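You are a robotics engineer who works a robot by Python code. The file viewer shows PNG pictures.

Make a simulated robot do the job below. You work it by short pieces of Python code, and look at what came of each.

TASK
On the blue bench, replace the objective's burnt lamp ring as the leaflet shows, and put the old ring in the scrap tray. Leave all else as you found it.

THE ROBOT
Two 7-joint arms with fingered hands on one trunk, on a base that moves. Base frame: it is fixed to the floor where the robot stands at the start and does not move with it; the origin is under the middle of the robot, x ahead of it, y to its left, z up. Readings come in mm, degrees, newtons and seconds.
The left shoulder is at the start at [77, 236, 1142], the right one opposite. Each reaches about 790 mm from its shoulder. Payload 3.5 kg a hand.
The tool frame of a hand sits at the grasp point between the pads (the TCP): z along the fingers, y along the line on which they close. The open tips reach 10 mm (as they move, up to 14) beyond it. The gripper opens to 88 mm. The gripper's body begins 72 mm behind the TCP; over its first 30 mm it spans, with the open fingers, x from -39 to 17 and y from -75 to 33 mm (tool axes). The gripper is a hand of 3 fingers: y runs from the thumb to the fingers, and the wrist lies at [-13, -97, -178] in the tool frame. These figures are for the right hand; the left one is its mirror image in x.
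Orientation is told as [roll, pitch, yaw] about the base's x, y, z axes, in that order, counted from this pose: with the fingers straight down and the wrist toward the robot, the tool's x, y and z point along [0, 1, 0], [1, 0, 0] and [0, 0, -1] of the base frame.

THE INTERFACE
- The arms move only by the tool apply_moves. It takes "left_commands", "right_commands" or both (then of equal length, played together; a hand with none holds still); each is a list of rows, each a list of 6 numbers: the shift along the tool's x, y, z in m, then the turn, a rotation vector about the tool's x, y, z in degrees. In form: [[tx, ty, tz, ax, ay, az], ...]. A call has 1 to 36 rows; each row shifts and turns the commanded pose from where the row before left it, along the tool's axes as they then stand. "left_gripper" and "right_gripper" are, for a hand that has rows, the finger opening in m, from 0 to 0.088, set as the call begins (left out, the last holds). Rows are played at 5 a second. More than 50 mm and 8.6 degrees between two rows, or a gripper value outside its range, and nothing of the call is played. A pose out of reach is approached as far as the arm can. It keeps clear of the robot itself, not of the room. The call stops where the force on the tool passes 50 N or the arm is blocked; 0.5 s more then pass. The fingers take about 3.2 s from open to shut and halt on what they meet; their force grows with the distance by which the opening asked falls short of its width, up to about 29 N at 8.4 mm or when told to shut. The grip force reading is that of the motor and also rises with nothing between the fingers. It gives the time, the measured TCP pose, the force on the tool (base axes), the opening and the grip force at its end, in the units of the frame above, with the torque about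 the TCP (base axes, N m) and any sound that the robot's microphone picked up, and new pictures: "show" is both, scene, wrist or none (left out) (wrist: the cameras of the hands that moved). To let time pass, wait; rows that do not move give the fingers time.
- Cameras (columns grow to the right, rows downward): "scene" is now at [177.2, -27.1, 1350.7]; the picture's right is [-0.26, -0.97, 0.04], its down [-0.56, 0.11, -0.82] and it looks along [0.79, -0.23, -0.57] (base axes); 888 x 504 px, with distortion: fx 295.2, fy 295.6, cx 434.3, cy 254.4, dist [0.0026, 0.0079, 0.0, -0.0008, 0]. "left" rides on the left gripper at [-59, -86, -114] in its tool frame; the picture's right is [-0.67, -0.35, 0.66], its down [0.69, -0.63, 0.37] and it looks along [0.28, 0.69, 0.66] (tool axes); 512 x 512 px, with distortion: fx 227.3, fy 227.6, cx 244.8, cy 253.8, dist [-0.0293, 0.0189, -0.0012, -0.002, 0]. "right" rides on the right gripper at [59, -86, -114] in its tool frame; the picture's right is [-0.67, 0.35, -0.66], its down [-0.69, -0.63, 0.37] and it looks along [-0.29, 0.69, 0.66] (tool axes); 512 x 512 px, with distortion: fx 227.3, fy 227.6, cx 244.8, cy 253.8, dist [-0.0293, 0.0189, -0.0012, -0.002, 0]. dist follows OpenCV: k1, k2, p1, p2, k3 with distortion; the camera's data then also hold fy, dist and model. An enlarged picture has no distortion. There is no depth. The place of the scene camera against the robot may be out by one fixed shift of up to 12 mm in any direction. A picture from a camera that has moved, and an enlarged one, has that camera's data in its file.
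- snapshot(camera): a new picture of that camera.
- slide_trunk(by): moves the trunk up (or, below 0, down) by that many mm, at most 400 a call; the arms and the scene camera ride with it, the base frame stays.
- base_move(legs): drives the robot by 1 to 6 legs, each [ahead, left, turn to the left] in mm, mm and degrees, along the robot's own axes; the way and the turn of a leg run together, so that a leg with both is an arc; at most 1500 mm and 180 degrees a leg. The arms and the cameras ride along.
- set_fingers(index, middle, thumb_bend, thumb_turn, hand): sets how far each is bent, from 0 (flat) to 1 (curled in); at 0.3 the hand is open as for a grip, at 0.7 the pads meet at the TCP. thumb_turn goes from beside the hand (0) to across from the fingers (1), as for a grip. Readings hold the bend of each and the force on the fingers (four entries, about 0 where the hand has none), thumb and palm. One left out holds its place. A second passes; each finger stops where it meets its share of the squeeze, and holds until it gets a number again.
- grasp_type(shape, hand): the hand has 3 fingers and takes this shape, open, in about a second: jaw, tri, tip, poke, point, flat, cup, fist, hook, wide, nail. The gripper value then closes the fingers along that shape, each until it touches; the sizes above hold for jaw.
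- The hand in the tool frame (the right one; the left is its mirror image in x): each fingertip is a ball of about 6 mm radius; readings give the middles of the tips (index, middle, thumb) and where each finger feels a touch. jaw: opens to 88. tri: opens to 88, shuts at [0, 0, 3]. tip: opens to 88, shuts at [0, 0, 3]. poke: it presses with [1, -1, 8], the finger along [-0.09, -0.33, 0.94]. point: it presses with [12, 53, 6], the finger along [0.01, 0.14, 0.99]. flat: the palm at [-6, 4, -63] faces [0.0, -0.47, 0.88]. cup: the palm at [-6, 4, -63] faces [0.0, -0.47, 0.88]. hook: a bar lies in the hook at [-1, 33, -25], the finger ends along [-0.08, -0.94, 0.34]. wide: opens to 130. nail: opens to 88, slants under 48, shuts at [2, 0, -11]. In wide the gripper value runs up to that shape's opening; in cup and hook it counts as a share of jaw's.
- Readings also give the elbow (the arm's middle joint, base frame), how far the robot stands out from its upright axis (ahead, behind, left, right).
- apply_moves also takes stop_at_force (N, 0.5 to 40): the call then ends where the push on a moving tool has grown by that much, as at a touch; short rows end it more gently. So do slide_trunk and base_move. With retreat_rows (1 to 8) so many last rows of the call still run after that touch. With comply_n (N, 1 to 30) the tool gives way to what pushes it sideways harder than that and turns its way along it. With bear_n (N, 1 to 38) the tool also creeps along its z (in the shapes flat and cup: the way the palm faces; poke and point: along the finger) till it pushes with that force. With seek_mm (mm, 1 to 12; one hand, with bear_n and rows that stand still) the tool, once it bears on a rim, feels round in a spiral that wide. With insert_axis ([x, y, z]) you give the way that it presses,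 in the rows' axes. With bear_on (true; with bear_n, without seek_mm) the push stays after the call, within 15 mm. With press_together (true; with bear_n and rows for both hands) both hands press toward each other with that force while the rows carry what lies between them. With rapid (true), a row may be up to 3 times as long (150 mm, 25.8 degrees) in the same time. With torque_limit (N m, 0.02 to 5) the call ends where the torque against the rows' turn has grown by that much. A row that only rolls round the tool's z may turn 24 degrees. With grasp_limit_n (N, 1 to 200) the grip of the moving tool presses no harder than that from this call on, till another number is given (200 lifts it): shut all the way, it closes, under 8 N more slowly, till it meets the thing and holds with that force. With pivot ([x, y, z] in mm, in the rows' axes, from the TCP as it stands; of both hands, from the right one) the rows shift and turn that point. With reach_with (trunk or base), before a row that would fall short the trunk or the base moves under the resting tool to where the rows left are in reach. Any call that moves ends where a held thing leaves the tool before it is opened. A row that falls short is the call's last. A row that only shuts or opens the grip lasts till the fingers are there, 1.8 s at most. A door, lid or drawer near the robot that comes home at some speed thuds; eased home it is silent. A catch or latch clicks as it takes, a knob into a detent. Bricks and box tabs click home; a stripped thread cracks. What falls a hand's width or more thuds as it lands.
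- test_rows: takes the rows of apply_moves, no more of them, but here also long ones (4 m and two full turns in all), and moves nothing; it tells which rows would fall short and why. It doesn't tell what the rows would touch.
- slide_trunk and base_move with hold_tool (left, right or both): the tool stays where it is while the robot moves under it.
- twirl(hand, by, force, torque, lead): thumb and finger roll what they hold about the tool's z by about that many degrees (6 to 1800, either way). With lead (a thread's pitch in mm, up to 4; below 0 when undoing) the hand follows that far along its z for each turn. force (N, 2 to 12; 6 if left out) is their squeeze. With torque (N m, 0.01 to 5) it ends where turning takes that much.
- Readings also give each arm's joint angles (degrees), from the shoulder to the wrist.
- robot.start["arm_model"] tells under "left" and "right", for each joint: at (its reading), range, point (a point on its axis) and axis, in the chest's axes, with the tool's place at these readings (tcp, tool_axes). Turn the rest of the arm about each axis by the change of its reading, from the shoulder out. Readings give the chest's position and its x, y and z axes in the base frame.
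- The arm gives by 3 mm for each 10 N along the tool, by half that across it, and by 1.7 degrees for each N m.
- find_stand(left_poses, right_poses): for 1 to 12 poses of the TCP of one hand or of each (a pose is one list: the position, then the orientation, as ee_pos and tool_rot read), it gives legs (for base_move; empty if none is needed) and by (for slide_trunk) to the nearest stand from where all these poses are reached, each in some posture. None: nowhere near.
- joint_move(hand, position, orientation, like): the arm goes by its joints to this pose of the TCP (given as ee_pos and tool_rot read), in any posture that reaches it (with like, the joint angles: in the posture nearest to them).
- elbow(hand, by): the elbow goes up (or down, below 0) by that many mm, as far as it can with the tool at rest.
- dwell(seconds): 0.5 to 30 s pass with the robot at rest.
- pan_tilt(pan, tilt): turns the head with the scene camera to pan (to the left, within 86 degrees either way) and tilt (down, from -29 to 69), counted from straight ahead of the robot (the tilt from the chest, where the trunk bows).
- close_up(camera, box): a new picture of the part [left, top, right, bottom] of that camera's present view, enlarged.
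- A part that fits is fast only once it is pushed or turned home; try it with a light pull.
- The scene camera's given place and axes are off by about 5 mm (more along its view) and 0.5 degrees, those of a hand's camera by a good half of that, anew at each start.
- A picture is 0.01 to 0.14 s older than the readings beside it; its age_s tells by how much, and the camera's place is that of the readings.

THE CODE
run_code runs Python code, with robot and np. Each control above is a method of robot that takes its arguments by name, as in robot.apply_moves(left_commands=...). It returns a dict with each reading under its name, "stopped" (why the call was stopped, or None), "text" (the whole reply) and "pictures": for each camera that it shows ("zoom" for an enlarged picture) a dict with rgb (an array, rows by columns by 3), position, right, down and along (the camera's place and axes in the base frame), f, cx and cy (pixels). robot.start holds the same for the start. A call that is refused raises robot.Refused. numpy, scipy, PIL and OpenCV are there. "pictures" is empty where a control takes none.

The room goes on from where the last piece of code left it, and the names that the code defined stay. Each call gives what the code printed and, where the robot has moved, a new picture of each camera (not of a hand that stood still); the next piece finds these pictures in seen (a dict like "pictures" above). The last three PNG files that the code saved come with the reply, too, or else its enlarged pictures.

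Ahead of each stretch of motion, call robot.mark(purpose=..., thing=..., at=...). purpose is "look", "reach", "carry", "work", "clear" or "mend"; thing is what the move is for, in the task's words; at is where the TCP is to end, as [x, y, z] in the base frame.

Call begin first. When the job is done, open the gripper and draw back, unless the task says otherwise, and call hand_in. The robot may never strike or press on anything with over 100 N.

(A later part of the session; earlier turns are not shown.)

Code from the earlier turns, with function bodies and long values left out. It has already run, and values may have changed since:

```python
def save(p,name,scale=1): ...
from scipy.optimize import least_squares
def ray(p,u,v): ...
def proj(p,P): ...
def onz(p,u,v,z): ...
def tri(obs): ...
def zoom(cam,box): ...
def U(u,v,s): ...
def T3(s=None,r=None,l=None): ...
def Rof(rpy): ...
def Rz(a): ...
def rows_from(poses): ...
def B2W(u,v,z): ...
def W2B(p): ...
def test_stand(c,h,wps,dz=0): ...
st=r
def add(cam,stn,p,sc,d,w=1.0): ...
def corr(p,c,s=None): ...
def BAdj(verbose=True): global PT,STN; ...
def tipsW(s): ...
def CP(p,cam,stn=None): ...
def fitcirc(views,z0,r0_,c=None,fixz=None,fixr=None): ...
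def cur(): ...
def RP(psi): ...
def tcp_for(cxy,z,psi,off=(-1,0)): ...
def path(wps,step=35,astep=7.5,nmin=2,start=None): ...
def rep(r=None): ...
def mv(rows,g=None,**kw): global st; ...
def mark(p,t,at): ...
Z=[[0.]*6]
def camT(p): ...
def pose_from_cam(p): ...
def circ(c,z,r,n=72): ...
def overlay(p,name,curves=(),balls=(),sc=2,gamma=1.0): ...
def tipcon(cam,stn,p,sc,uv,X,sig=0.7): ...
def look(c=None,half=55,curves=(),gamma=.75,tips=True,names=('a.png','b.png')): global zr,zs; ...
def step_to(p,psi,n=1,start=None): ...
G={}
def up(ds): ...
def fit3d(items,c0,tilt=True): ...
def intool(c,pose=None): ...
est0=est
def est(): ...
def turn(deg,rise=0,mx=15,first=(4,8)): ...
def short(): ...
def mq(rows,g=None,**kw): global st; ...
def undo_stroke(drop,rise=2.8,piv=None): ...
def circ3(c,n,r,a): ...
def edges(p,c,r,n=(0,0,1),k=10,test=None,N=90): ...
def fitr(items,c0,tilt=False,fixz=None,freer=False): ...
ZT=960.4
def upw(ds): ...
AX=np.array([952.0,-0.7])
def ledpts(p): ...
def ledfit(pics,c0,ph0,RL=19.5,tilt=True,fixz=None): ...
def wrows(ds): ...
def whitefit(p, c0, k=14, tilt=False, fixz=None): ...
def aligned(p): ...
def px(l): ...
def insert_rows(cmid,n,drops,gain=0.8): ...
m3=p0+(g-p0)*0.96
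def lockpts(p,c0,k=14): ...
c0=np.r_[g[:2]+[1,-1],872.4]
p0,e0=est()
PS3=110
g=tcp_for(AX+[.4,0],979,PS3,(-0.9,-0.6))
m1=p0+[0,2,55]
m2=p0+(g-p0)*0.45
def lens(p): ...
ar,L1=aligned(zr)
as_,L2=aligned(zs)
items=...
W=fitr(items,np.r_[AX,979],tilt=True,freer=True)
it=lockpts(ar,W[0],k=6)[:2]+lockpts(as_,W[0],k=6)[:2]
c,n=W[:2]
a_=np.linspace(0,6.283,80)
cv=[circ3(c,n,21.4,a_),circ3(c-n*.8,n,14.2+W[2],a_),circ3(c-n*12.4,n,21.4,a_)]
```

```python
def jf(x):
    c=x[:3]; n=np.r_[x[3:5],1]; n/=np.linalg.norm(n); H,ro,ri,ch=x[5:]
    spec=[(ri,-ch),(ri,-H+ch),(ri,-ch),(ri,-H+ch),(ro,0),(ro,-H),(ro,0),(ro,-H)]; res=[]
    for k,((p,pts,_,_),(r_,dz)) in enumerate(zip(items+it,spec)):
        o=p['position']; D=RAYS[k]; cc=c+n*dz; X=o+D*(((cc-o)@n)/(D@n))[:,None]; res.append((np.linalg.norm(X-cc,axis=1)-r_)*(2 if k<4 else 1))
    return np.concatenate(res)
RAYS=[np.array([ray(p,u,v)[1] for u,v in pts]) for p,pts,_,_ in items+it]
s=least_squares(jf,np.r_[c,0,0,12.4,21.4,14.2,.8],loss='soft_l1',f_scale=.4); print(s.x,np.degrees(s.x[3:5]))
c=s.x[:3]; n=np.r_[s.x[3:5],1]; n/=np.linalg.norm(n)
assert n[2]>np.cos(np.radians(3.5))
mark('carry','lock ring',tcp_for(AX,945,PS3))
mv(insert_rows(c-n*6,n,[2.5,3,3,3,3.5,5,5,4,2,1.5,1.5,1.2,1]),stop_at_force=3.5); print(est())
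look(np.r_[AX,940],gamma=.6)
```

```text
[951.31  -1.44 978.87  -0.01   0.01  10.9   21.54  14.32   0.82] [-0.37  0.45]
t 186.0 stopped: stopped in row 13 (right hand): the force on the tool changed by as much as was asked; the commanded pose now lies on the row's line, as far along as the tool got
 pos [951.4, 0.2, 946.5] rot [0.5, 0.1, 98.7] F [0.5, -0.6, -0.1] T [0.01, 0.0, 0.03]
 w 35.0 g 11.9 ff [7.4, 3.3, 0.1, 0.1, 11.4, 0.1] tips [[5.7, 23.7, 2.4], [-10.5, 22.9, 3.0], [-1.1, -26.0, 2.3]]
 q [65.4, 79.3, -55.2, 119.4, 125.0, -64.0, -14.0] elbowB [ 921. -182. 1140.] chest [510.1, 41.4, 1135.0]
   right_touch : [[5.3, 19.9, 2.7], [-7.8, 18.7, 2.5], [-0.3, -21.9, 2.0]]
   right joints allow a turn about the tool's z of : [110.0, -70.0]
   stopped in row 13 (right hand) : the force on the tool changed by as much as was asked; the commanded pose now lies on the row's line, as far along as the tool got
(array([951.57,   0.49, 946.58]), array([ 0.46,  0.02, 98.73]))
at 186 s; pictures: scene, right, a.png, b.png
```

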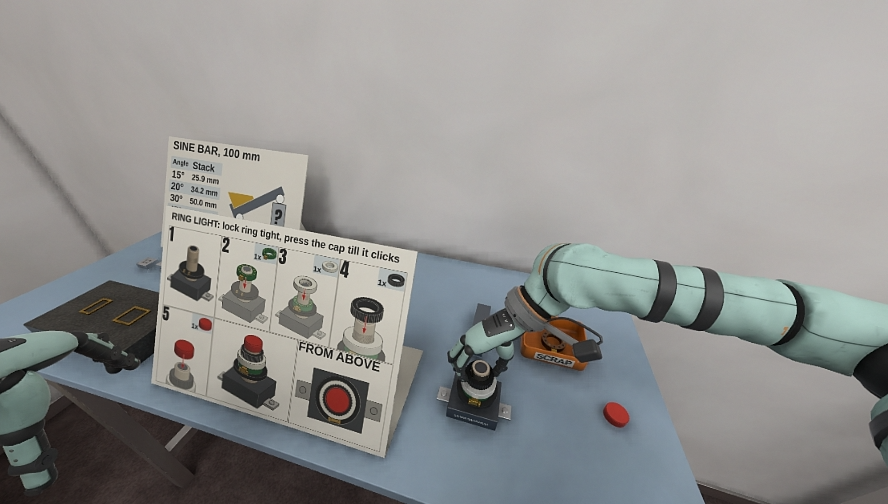

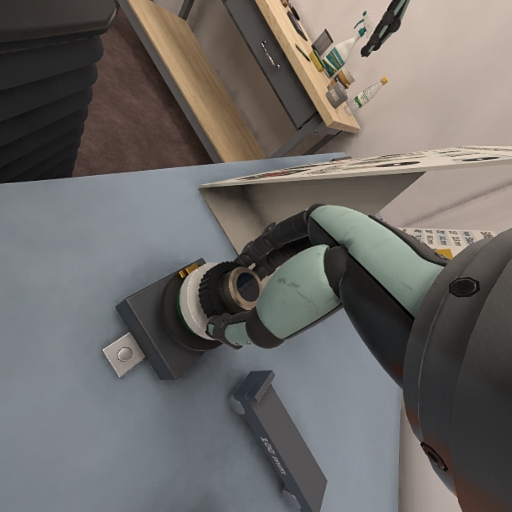

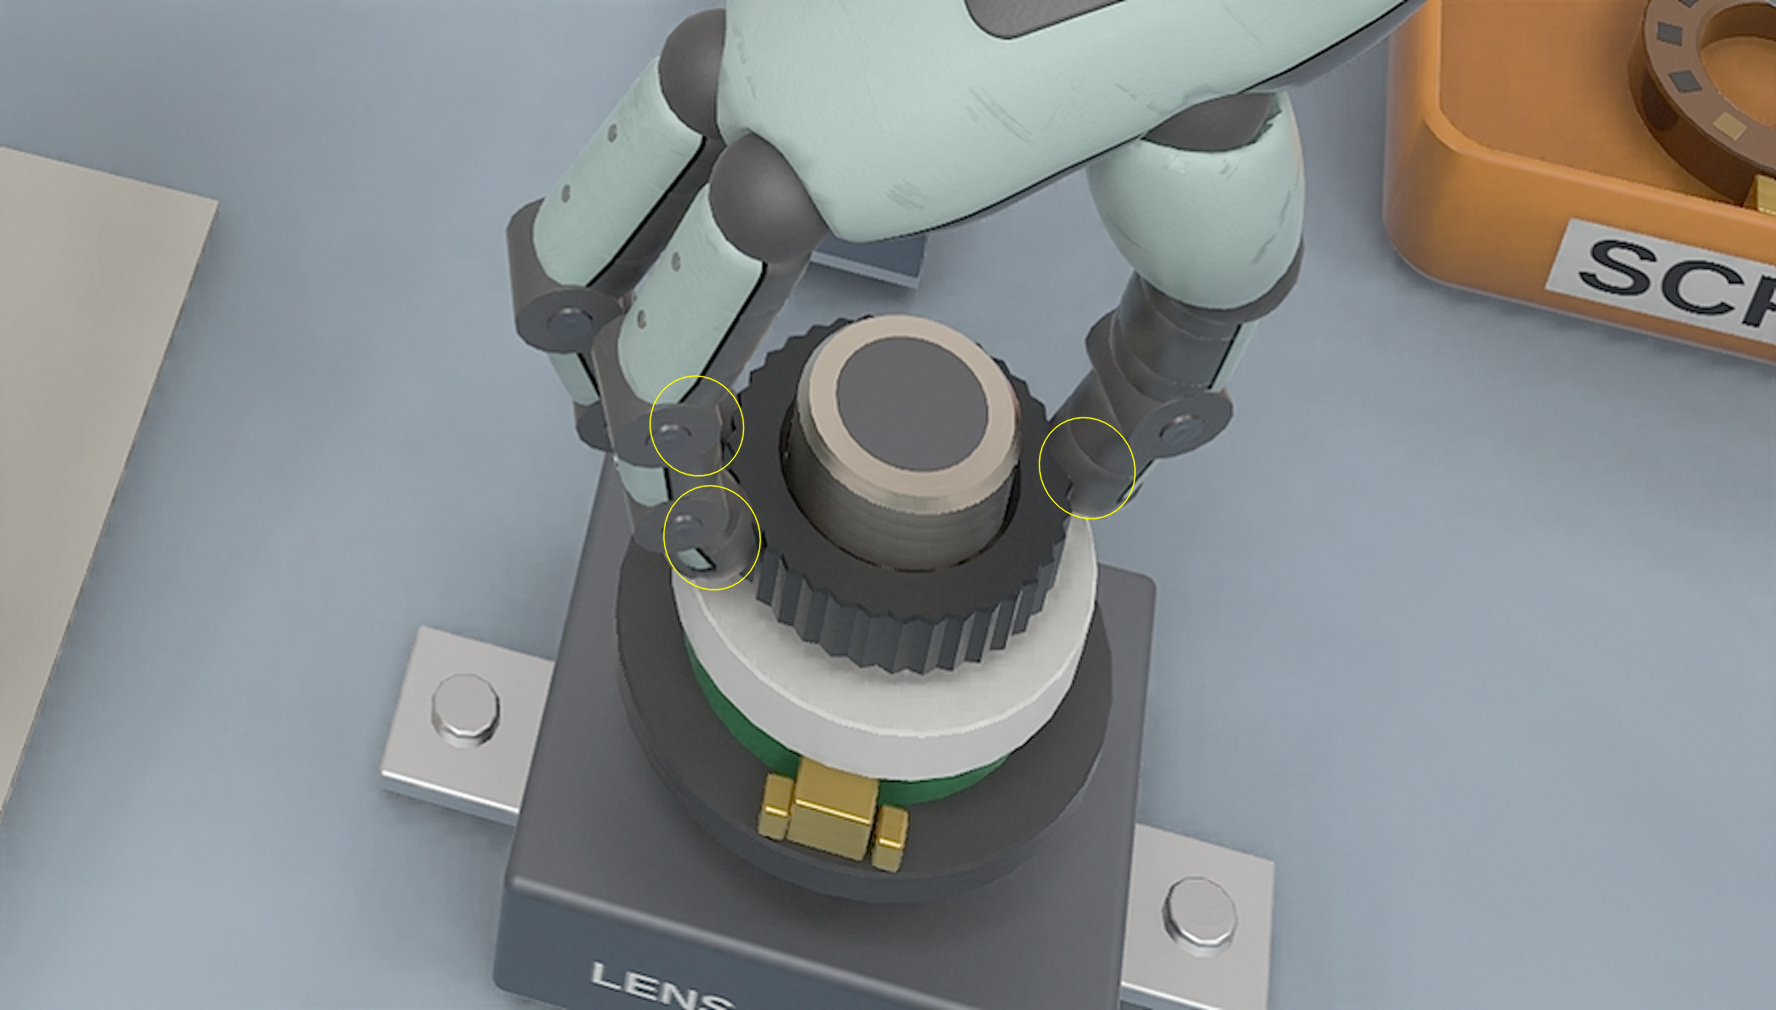

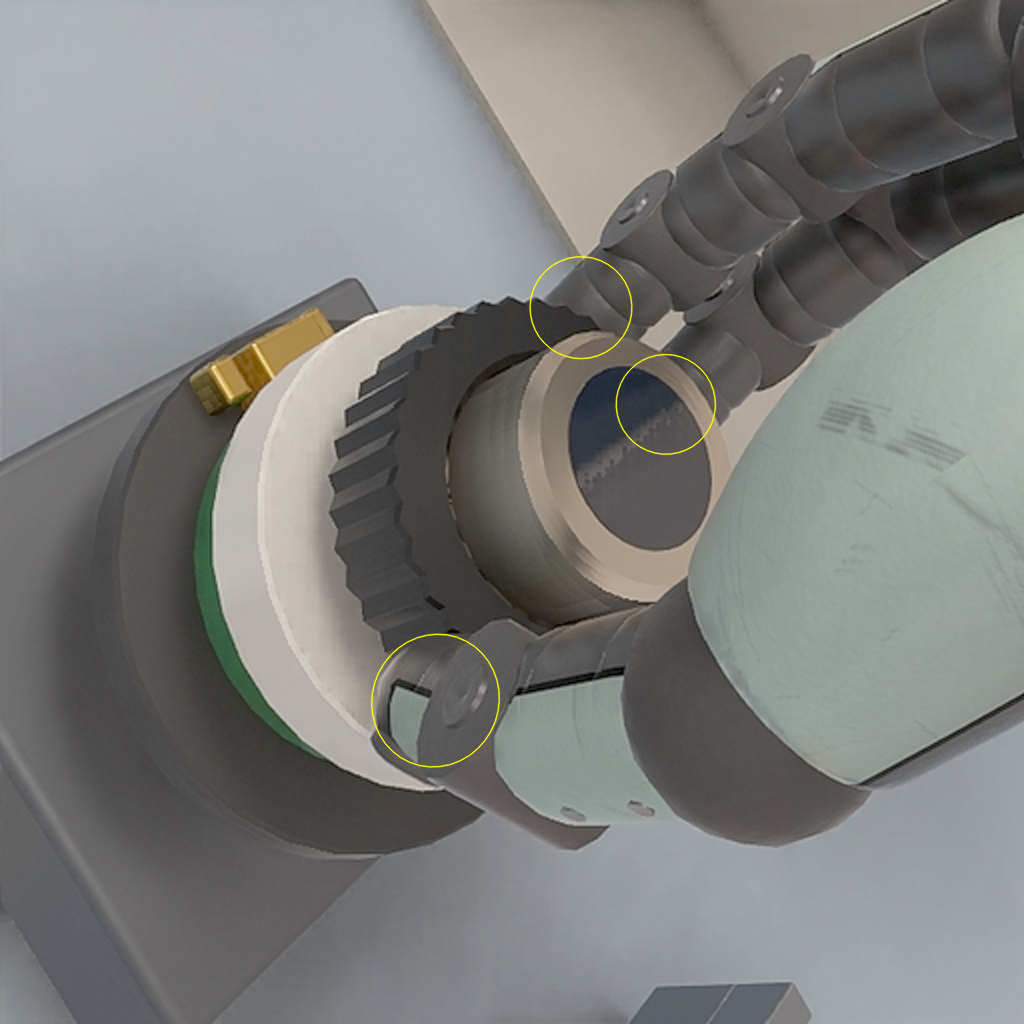

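```python
def lockz(p):
    q,L=aligned(p); dirn=AX-q['position'][:2]; dirn/=np.linalg.norm(dirn)
    pts=edges(q,np.r_[AX,933],21.5,k=14,test=lambda i,o: i.max()<85 and o.max()>115,N=240)
    pts=[u for u in pts if (onz(q,*u,933)[:2]-AX)@dirn<-15]
    s=least_squares(lambda z:[np.linalg.norm(onz(q,*u,z[0])[:2]-AX)-21.5 for u in pts],[933],loss='soft_l1',f_scale=.5)
    return round(float(s.x[0]),2),len(pts),L[3:]
print('as found',lockz(G['lock0']['zr']),'free',lockz(G['lockfree']['zr']),'now',lockz(zr))
def peek():
    look(np.r_[AX,940],gamma=.6); print('   lock ring bottom',lockz(zr))
mark('work','lock ring',tcp_for(AX,945.5,15))
rows=turn(-95,-0.3,mx=14,first=(3,7)); rows[0][2]+=.001; rows[1][2]+=.0006
mq(rows+Z*2,pivot=[-0.5,-0.5,0],torque_limit=0.25); peek()
def tight_stroke(zg,drop=0.5,lim=0.25,force=14,mx=20):
    mark('work','lock ring',tcp_for(AX,zg-drop,15))
    p0,e0=est(); back=158.5-e0[2]
    mq(Z+turn(back,zg,mx=23.5,first=(10,)) if False else Z+turn(back,RISE[0],mx=23.5,first=(10,)),g=52)
    assert st['stopped'] is None
    mq(Z+turn(-155,-drop,mx=mx,first=(7,)),g=0,grasp_limit_n=force,torque_limit=lim); peek()
if st['stopped'] is None:
    RISE=[0.8]; tight_stroke(945.5,drop=1.5)
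```

```text
as found (932.27, 24, (0.13, 75)) free (933.0, 0, (0.09, 90)) now (935.82, 7, (0.07, 90))
  t 188.5 None [952.72  -0.32 945.58] F [-1.62, -3.12, 2.44] Tz 0.04 w 34.7 g 11.8 
   lock ring bottom (934.31, 3, (0.06, 82))
  t 192.1 None [953.58   0.82 946.33] F [-0.3, -0.3, -0.1] Tz 0.01 w 52.3 g 0.1 
  t 195.4 None [951.46  -0.24 944.63] F [-2.6, -7.5, 1.4] Tz 0.0 w 35.0 g 13.5 
   lock ring bottom (934.99, 15, (0.05, 83))
at 195 s; pictures: scene, right, a.png, b.png
```

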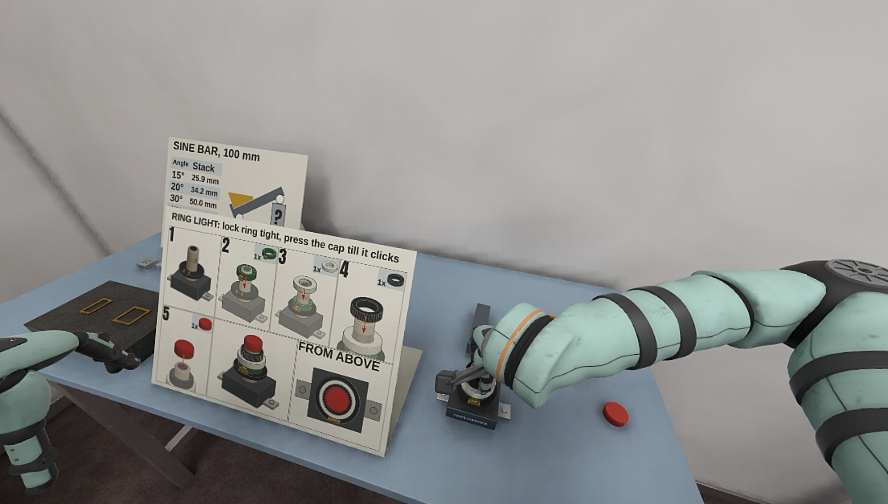

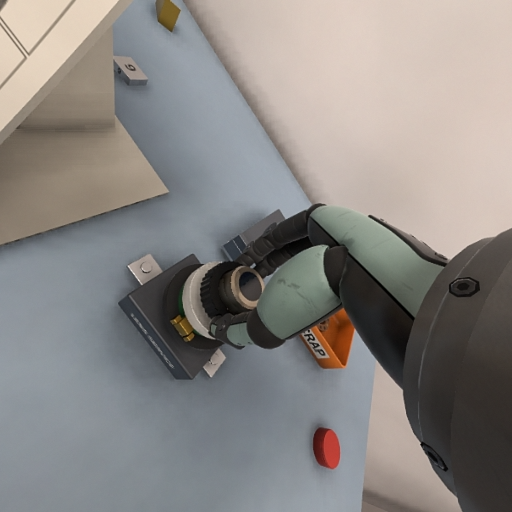

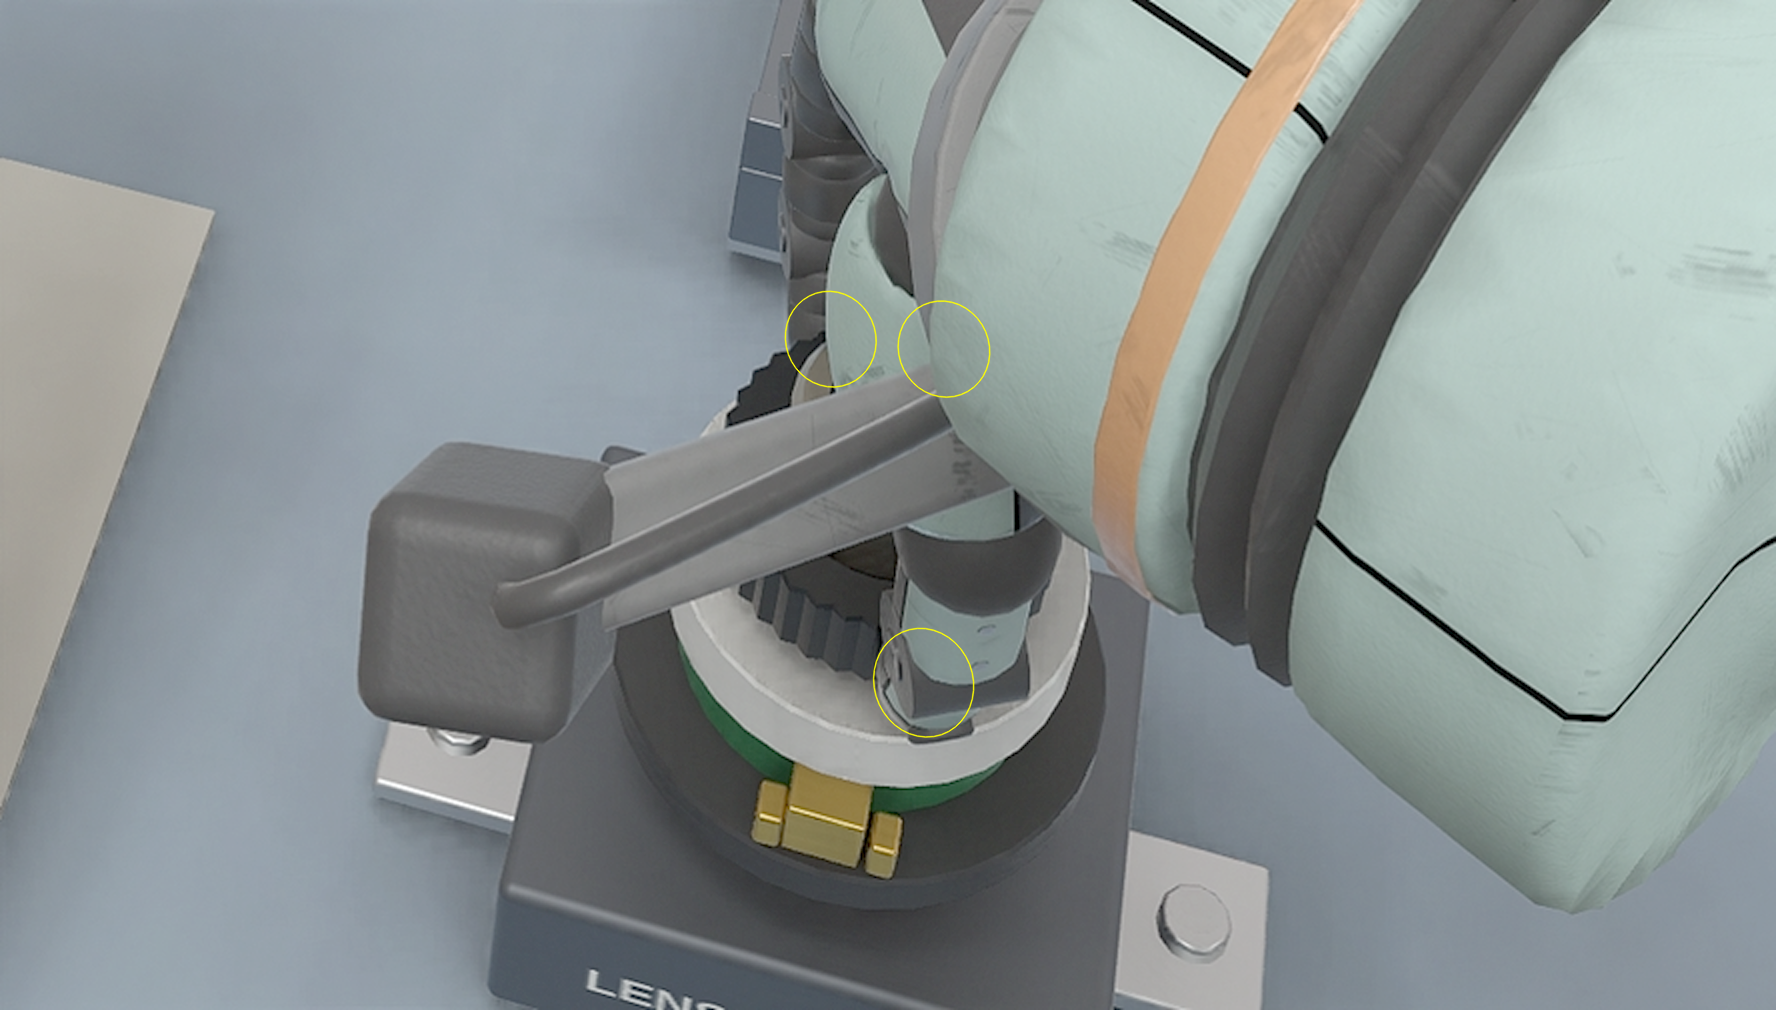

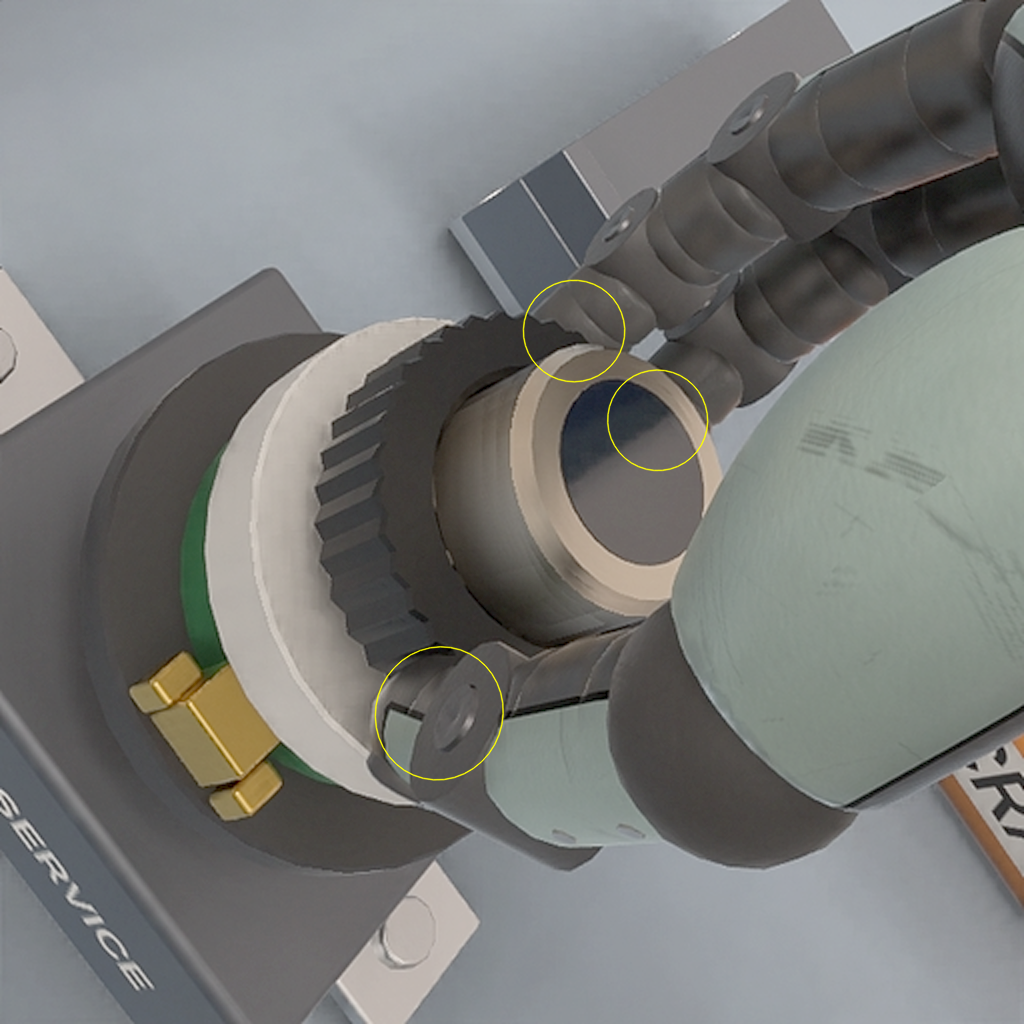

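```python
def lockz(p):
    q,L=aligned(p); dirn=AX-q['position'][:2]; dirn/=np.linalg.norm(dirn)
    pts=edges(q,np.r_[AX,933.5],21.5,k=10,test=lambda i,o: i.max()<65 and o.max()>i.max()+30,N=240)
    pts=[u for u in pts if (onz(q,*u,933)[:2]-AX)@dirn<-12 and u[1]<320]
    s=least_squares(lambda z:[np.linalg.norm(onz(q,*u,z[0])[:2]-AX)-21.5 for u in pts],[933],loss='soft_l1',f_scale=.5)
    return round(float(s.x[0]),2),len(pts),L[3:]
print('as found',lockz(G['lock0']['zr']),'now',lockz(zr))
def tight_stroke(rise=0.5,drop=0.9,lim=0.2,force=14,mx=20,shift=(0,0)):
    p0,e0=est(); back=158.5-e0[2]
    mark('work','lock ring',tcp_for(AX,p0[2]+rise-drop,15))
    rows=turn(back,rise,mx=23.5,first=(8,)); s=Rof(e0).T@np.r_[shift,0]/1000; rows[0][0]+=float(s[0]); rows[0][1]+=float(s[1])
    mq(Z+rows,g=52)
    assert st['stopped'] is None
    mq(Z+turn(-155,-drop,mx=mx,first=(7,)),g=0,grasp_limit_n=force,torque_limit=lim); peek()
nt=2
for i in range(4):
    tight_stroke(shift=(-1.2,-1.1) if i==0 else (0,0)); nt+=1
    if st['stopped'] or np.linalg.norm(st['right_force'])>12: break
print(nt)
```

```text
as found (932.61, 46, (0.13, 75)) now (936.7, 45, (0.05, 83))
  t 199.1 None [952.17  -0.97 944.71] F [-0.6, 0.3, -0.4] Tz 0.0 w 52.5 g 0.0 
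  t 202.4 None [952.04   0.32 944.78] F [-0.4, -2.2, 0.0] Tz 0.02 w 35.5 g 14.0 
   lock ring bottom (935.47, 48, (0.11, 77))
  t 205.6 None [952.49  -0.35 945.91] F [0.4, 0.7, 0.4] Tz 0.01 w 51.4 g 0.0 
  t 209.0 None [951.37  -0.44 944.4 ] F [-0.7, -0.5, 0.2] Tz 0.06 w 36.1 g 14.3 
   lock ring bottom (935.53, 45, (0.08, 78))
  t 212.1 None [951.75   0.98 944.81] F [0.2, -0.2, 0.0] Tz 0.01 w 52.3 g 0.1 
  t 215.4 None [951.81  -0.43 943.51] F [-1.8, -2.6, 1.6] Tz 0.04 w 34.9 g 14.3 
   lock ring bottom (935.26, 45, (0.07, 74))
  t 218.5 None [951.24  -0.16 944.04] F [-0.6, 0.0, -0.6] Tz 0.01 w 52.1 g 0.0 
  t 221.8 None [951.61  -0.38 943.57] F [0.0, -1.0, -0.3] Tz 0.04 w 35.6 g 14.7 
   lock ring bottom (934.24, 47, (0.09, 72))
6
at 222 s; pictures: scene, a.png, b.png
```

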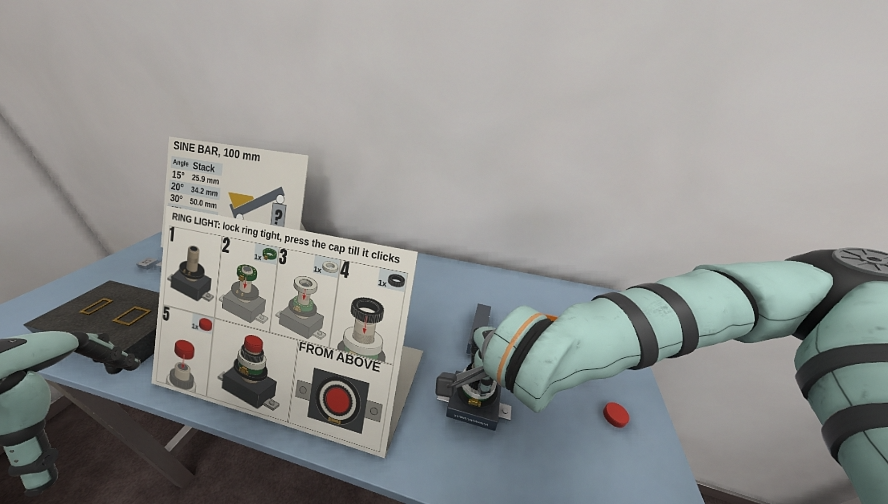

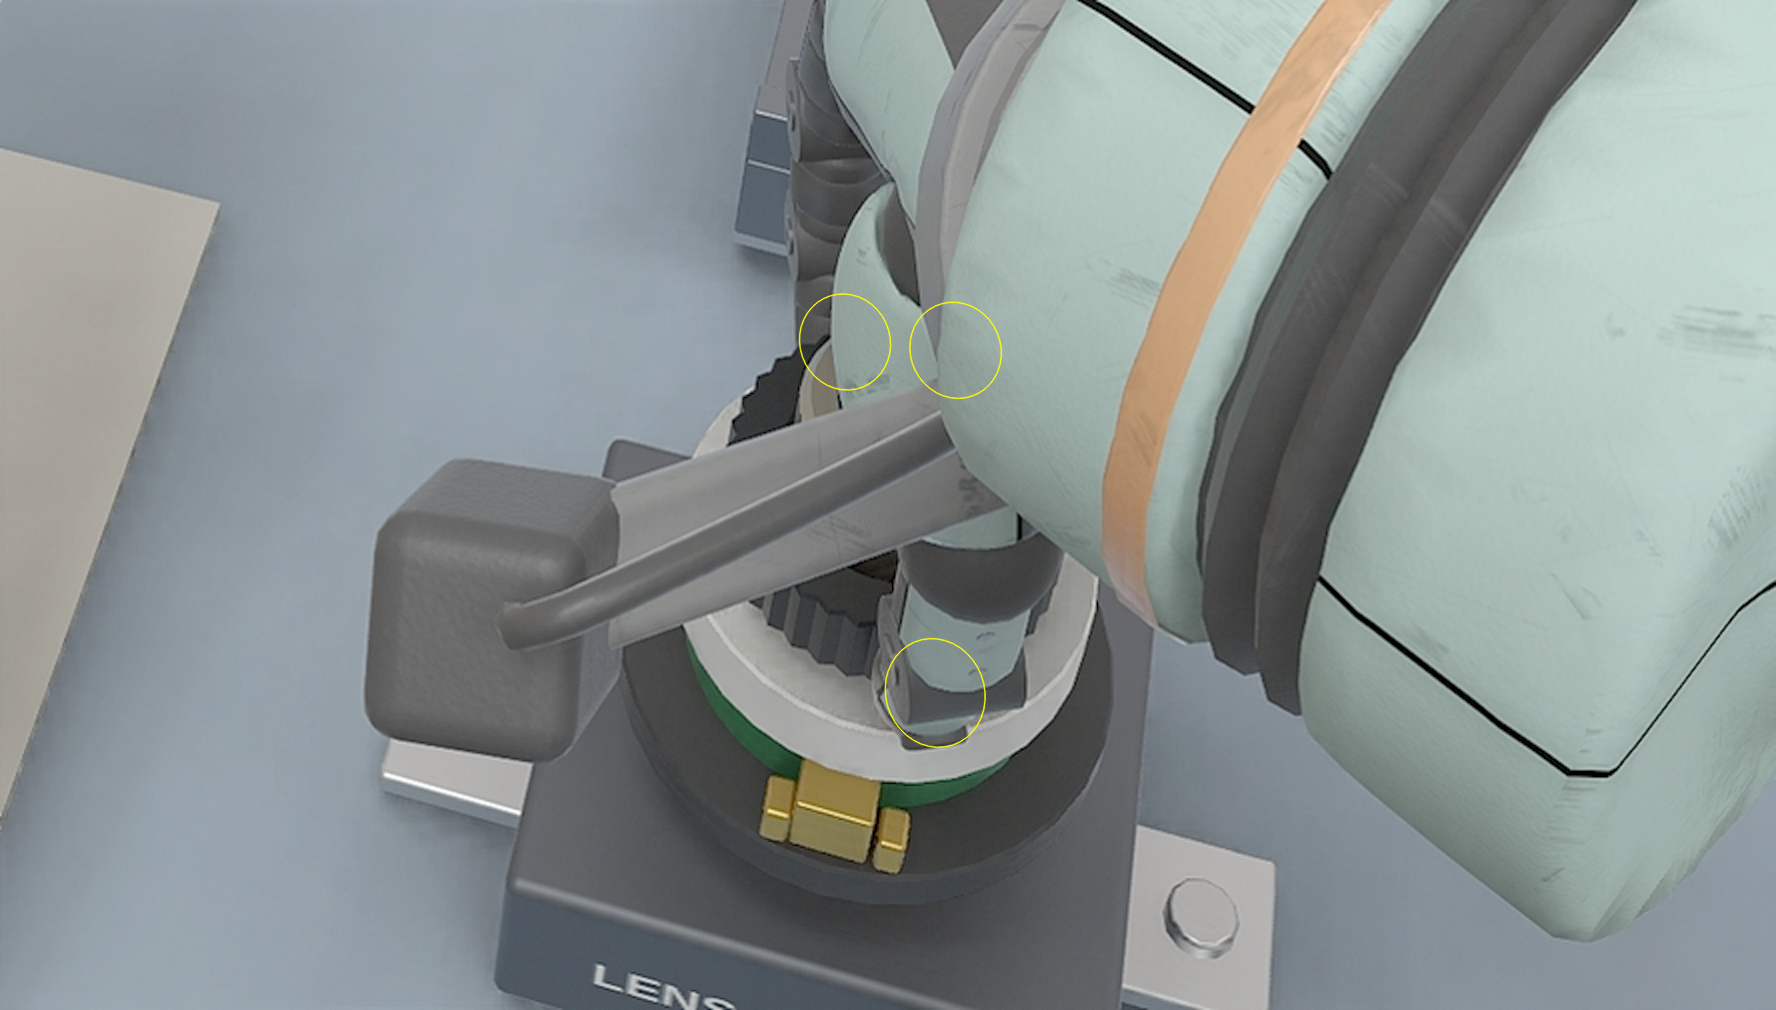

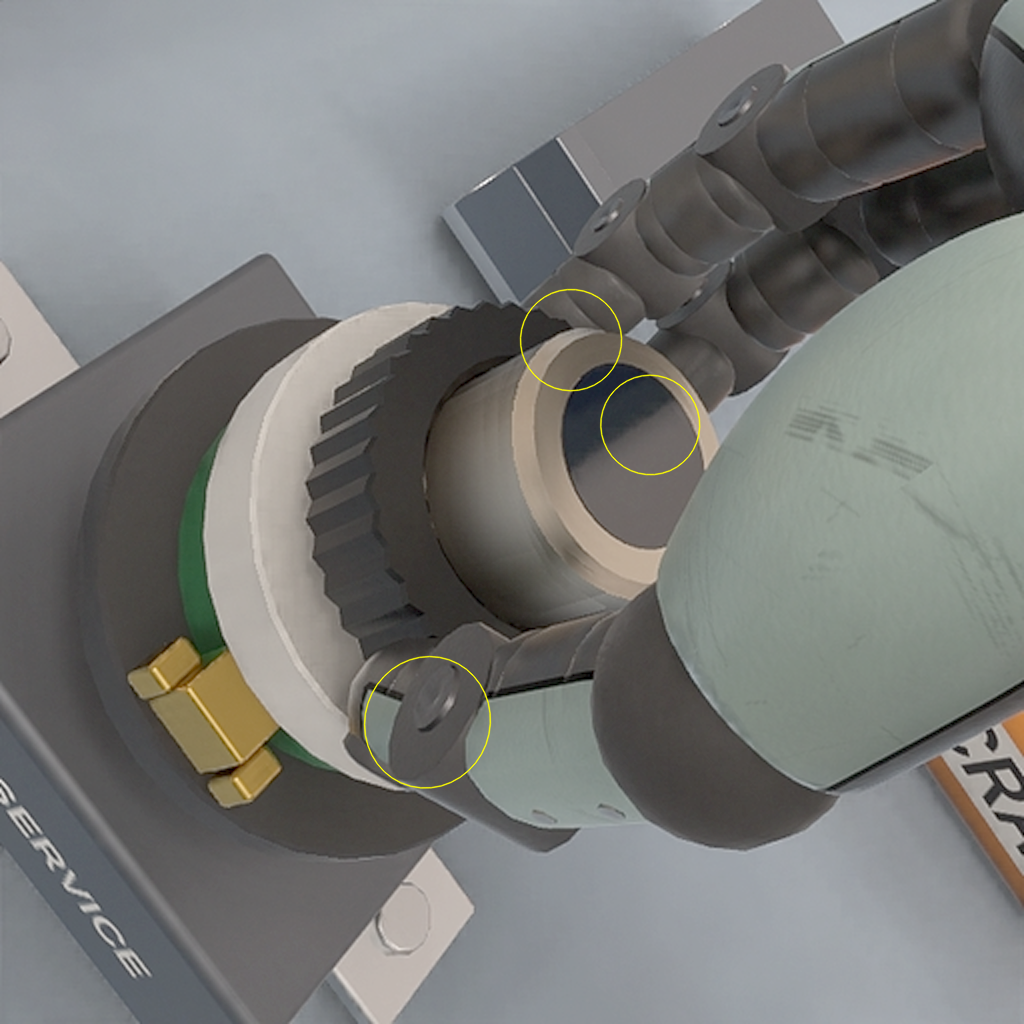

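```python
for i in range(5):
    tight_stroke(rise=0.55,drop=0.85,lim=0.15,mx=20 if nt<9 else 10); nt+=1
    if st['stopped'] or np.linalg.norm(st['right_force'])>12 or abs(st['right_wrist_torque'][2])>0.12: break
print(nt); rep()
```

```text
t 225.0 None [952.57  -0.11 944.05] F [-0.3, 0.9, -0.2] Tz 0.0 w 52.8 g 0.0 
  t 228.3 None [952.42  -2.07 943.95] F [0.3, -1.6, 0.0] Tz 0.0 w 35.3 g 13.9 
   lock ring bottom (934.25, 45, (0.09, 78))
  t 231.4 None [951.51  -0.36 943.92] F [0.4, 0.5, -0.3] Tz 0.01 w 53.5 g 0.0 
  t 234.6 None [951.63   0.69 943.42] F [0.2, -1.8, 0.9] Tz 0.03 w 34.0 g 14.3 
   lock ring bottom (933.41, 45, (0.12, 71))
  t 237.7 None [951.85   0.51 944.11] F [-0.7, 0.2, 0.3] Tz -0.02 w 53.2 g 0.1 
  t 241.0 None [951.33  -0.89 943.6 ] F [0.4, -1.9, 0.8] Tz 0.04 w 35.5 g 13.5 
   lock ring bottom (933.18, 46, (0.13, 74))
  t 244.1 None [951.85  -0.42 943.66] F [-0.4, -0.2, 0.2] Tz 0.0 w 52.9 g 0.0 
  t 248.8 None [952.2    0.52 942.75] F [0.0, 2.0, 0.4] Tz 0.11 w 35.7 g 14.2 
   lock ring bottom (932.79, 47, (0.11, 69))
  t 251.9 None [952.36  -0.6  943.67] F [-0.3, -0.3, -0.2] Tz 0.01 w 52.3 g 0.1 
  t 254.6 stopped in row 5 (right hand): the torque grew by the amount asked; the commanded pose is now the measured one [951.59   0.14 942.85] F [0.0, -0.3, 1.0] Tz 0.11 w 36.1 g 14.1 
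   lock ring bottom (932.89, 46, (0.1, 76))
11
t 254.6 stopped: stopped in row 5 (right hand): the torque grew by the amount asked; the commanded pose is now the measured one
 pos [951.7, -0.1, 942.7] rot [0.4, -0.3, 128.5] F [0.0, -0.3, 1.0] T [0.04, 0.0, 0.11]
 w 36.1 g 14.1 ff [9.4, 4.9, 0.0, 0.0, 12.6, 0.1] tips [[7.4, 23.3, 3.2], [-10.4, 23.5, 2.9], [-1.5, -25.5, 1.8]]
 q [77.6, 74.1, -68.7, 108.0, 147.8, -78.7, -45.7] elbowB [ 940. -139. 1155.] chest [510.1, 42.6, 1135.2]
   right_touch : [[5.7, 20.9, 3.5], [-8.4, 20.2, 3.6], [-1.3, -21.5, 2.6]]
   right joints allow a turn about the tool's z of : [150.0, -40.0]
   stopped in row 5 (right hand) : the torque grew by the amount asked; the commanded pose is now the measured one
at 255 s; pictures: scene, right, a.png, b.png
```

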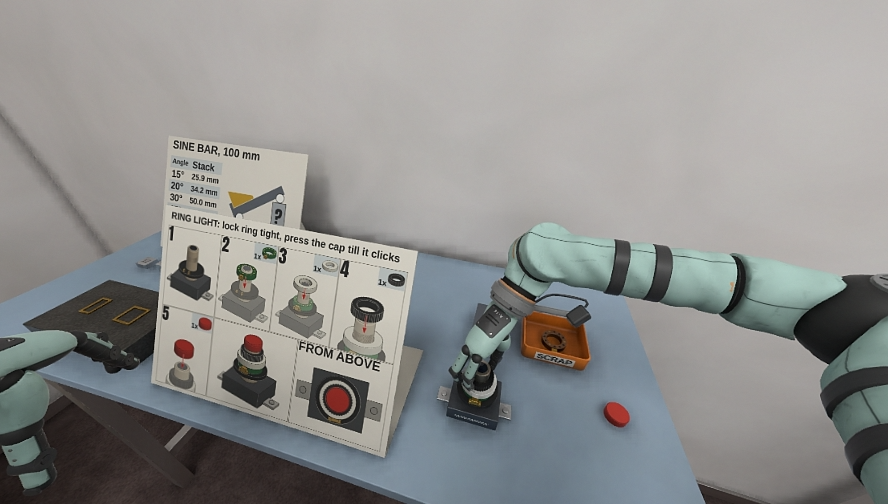

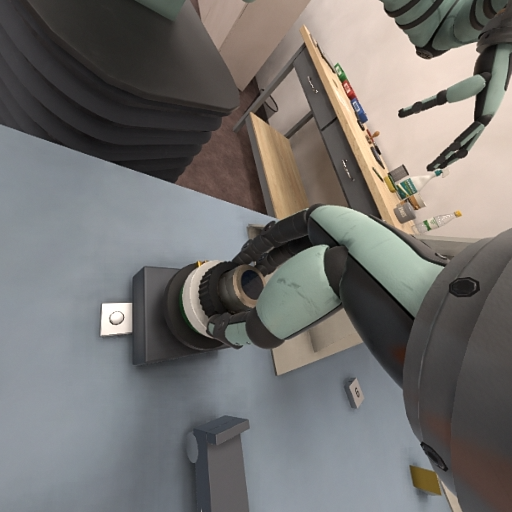

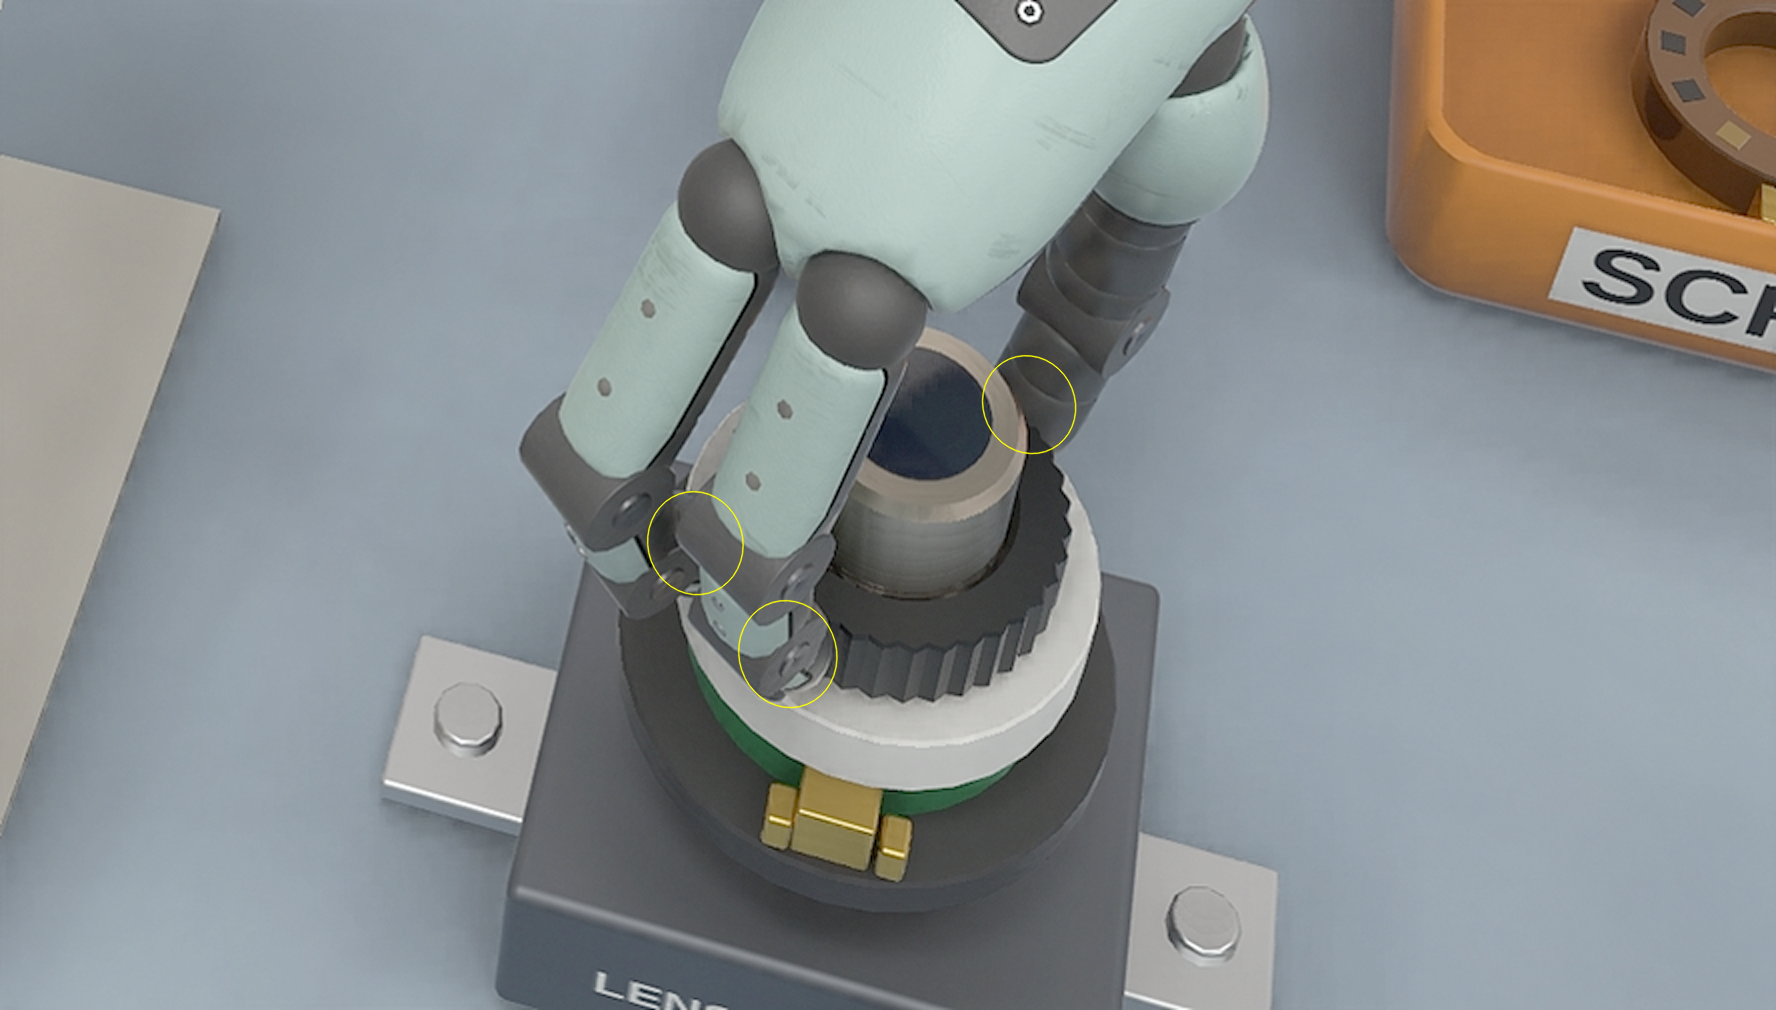

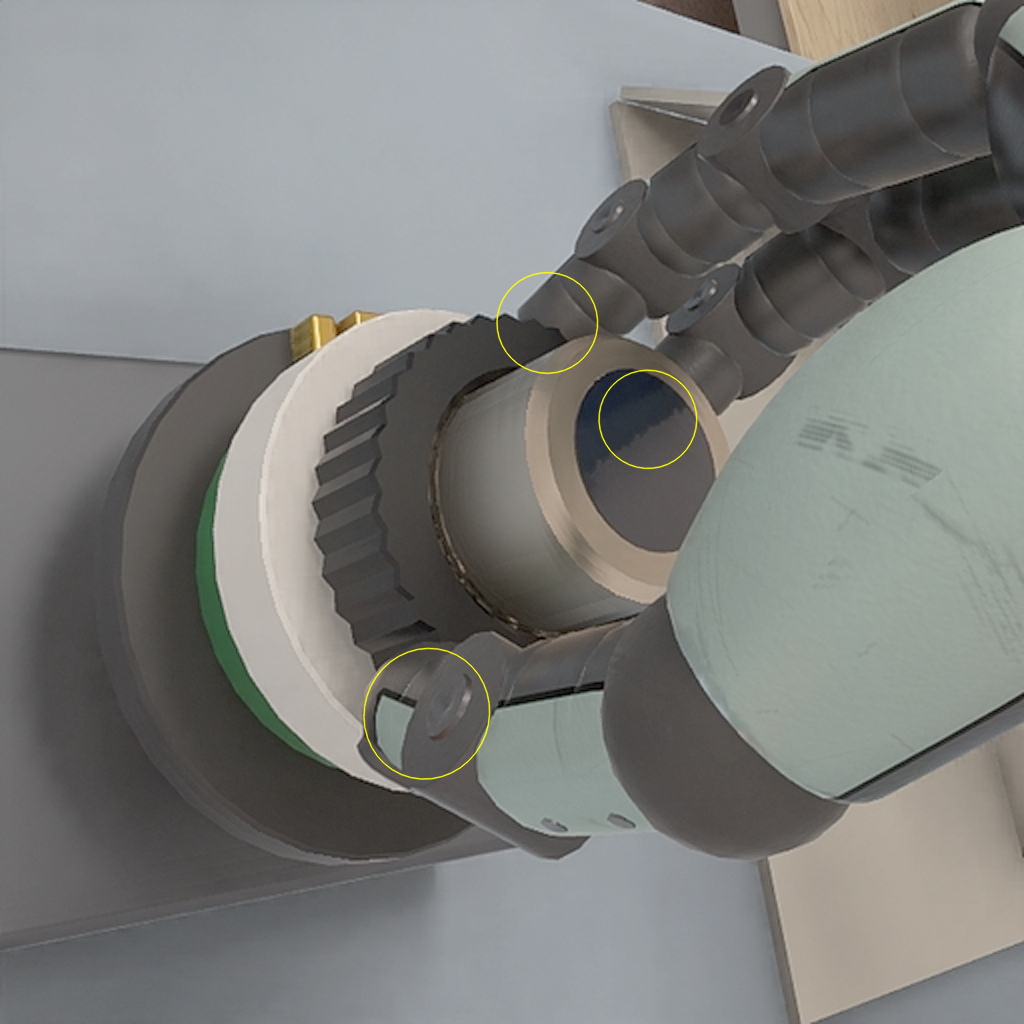

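```python
def knurl(p):
    q,L=aligned(p); dirn=AX-q['position'][:2]; dirn/=np.linalg.norm(dirn)
    pts=edges(q,np.r_[AX,932.7],21.5,k=7,test=lambda i,o: i.max()<65 and o.max()>i.max()+30,N=720)
    X=np.array([onz(q,*u,932.7)[:2]-AX for u in pts if u[1]<320]); X=X[X@dirn<-12]
    a=np.arctan2(X[:,1],X[:,0]); r=np.linalg.norm(X,axis=1); r-=r.mean()
    amp={N:np.sum(r*np.exp(1j*N*a)) for N in range(30,46)}; N=max(amp,key=lambda k:abs(amp[k]))
    return N,round(float(np.degrees(np.angle(amp[36]))/36%10),1),round(float(np.degrees(np.angle(amp[40]))/40%9),1)
print('found',knurl(G['lock0']['zr']),'now',knurl(zr))
mark('work','lock ring',tcp_for(AX,942.6,110))
mq([[0,0,0,0,0,3.]]*5,grasp_limit_n=22,torque_limit=0.25); print(st['right_tool_rot'],st['right_fingertips']); peek(); print(knurl(zr))
```

```text
found (36, 6.7, 0.1) now (36, 1.5, 7.9)
  t 256.0 None [950.59  -0.47 942.94] F [-3.2, -2.0, 1.6] Tz 0.25 w 32.5 g 22.1 
[0.5, 0.0, 113.9] [[5.8, 23.0, 2.9], [-9.1, 24.9, 3.5], [-0.5, -25.2, 2.1]]
   lock ring bottom (933.49, 46, (0.06, 70))
(36, 9.0, 4.1)
at 256 s; pictures: scene, right, a.png, b.png
```

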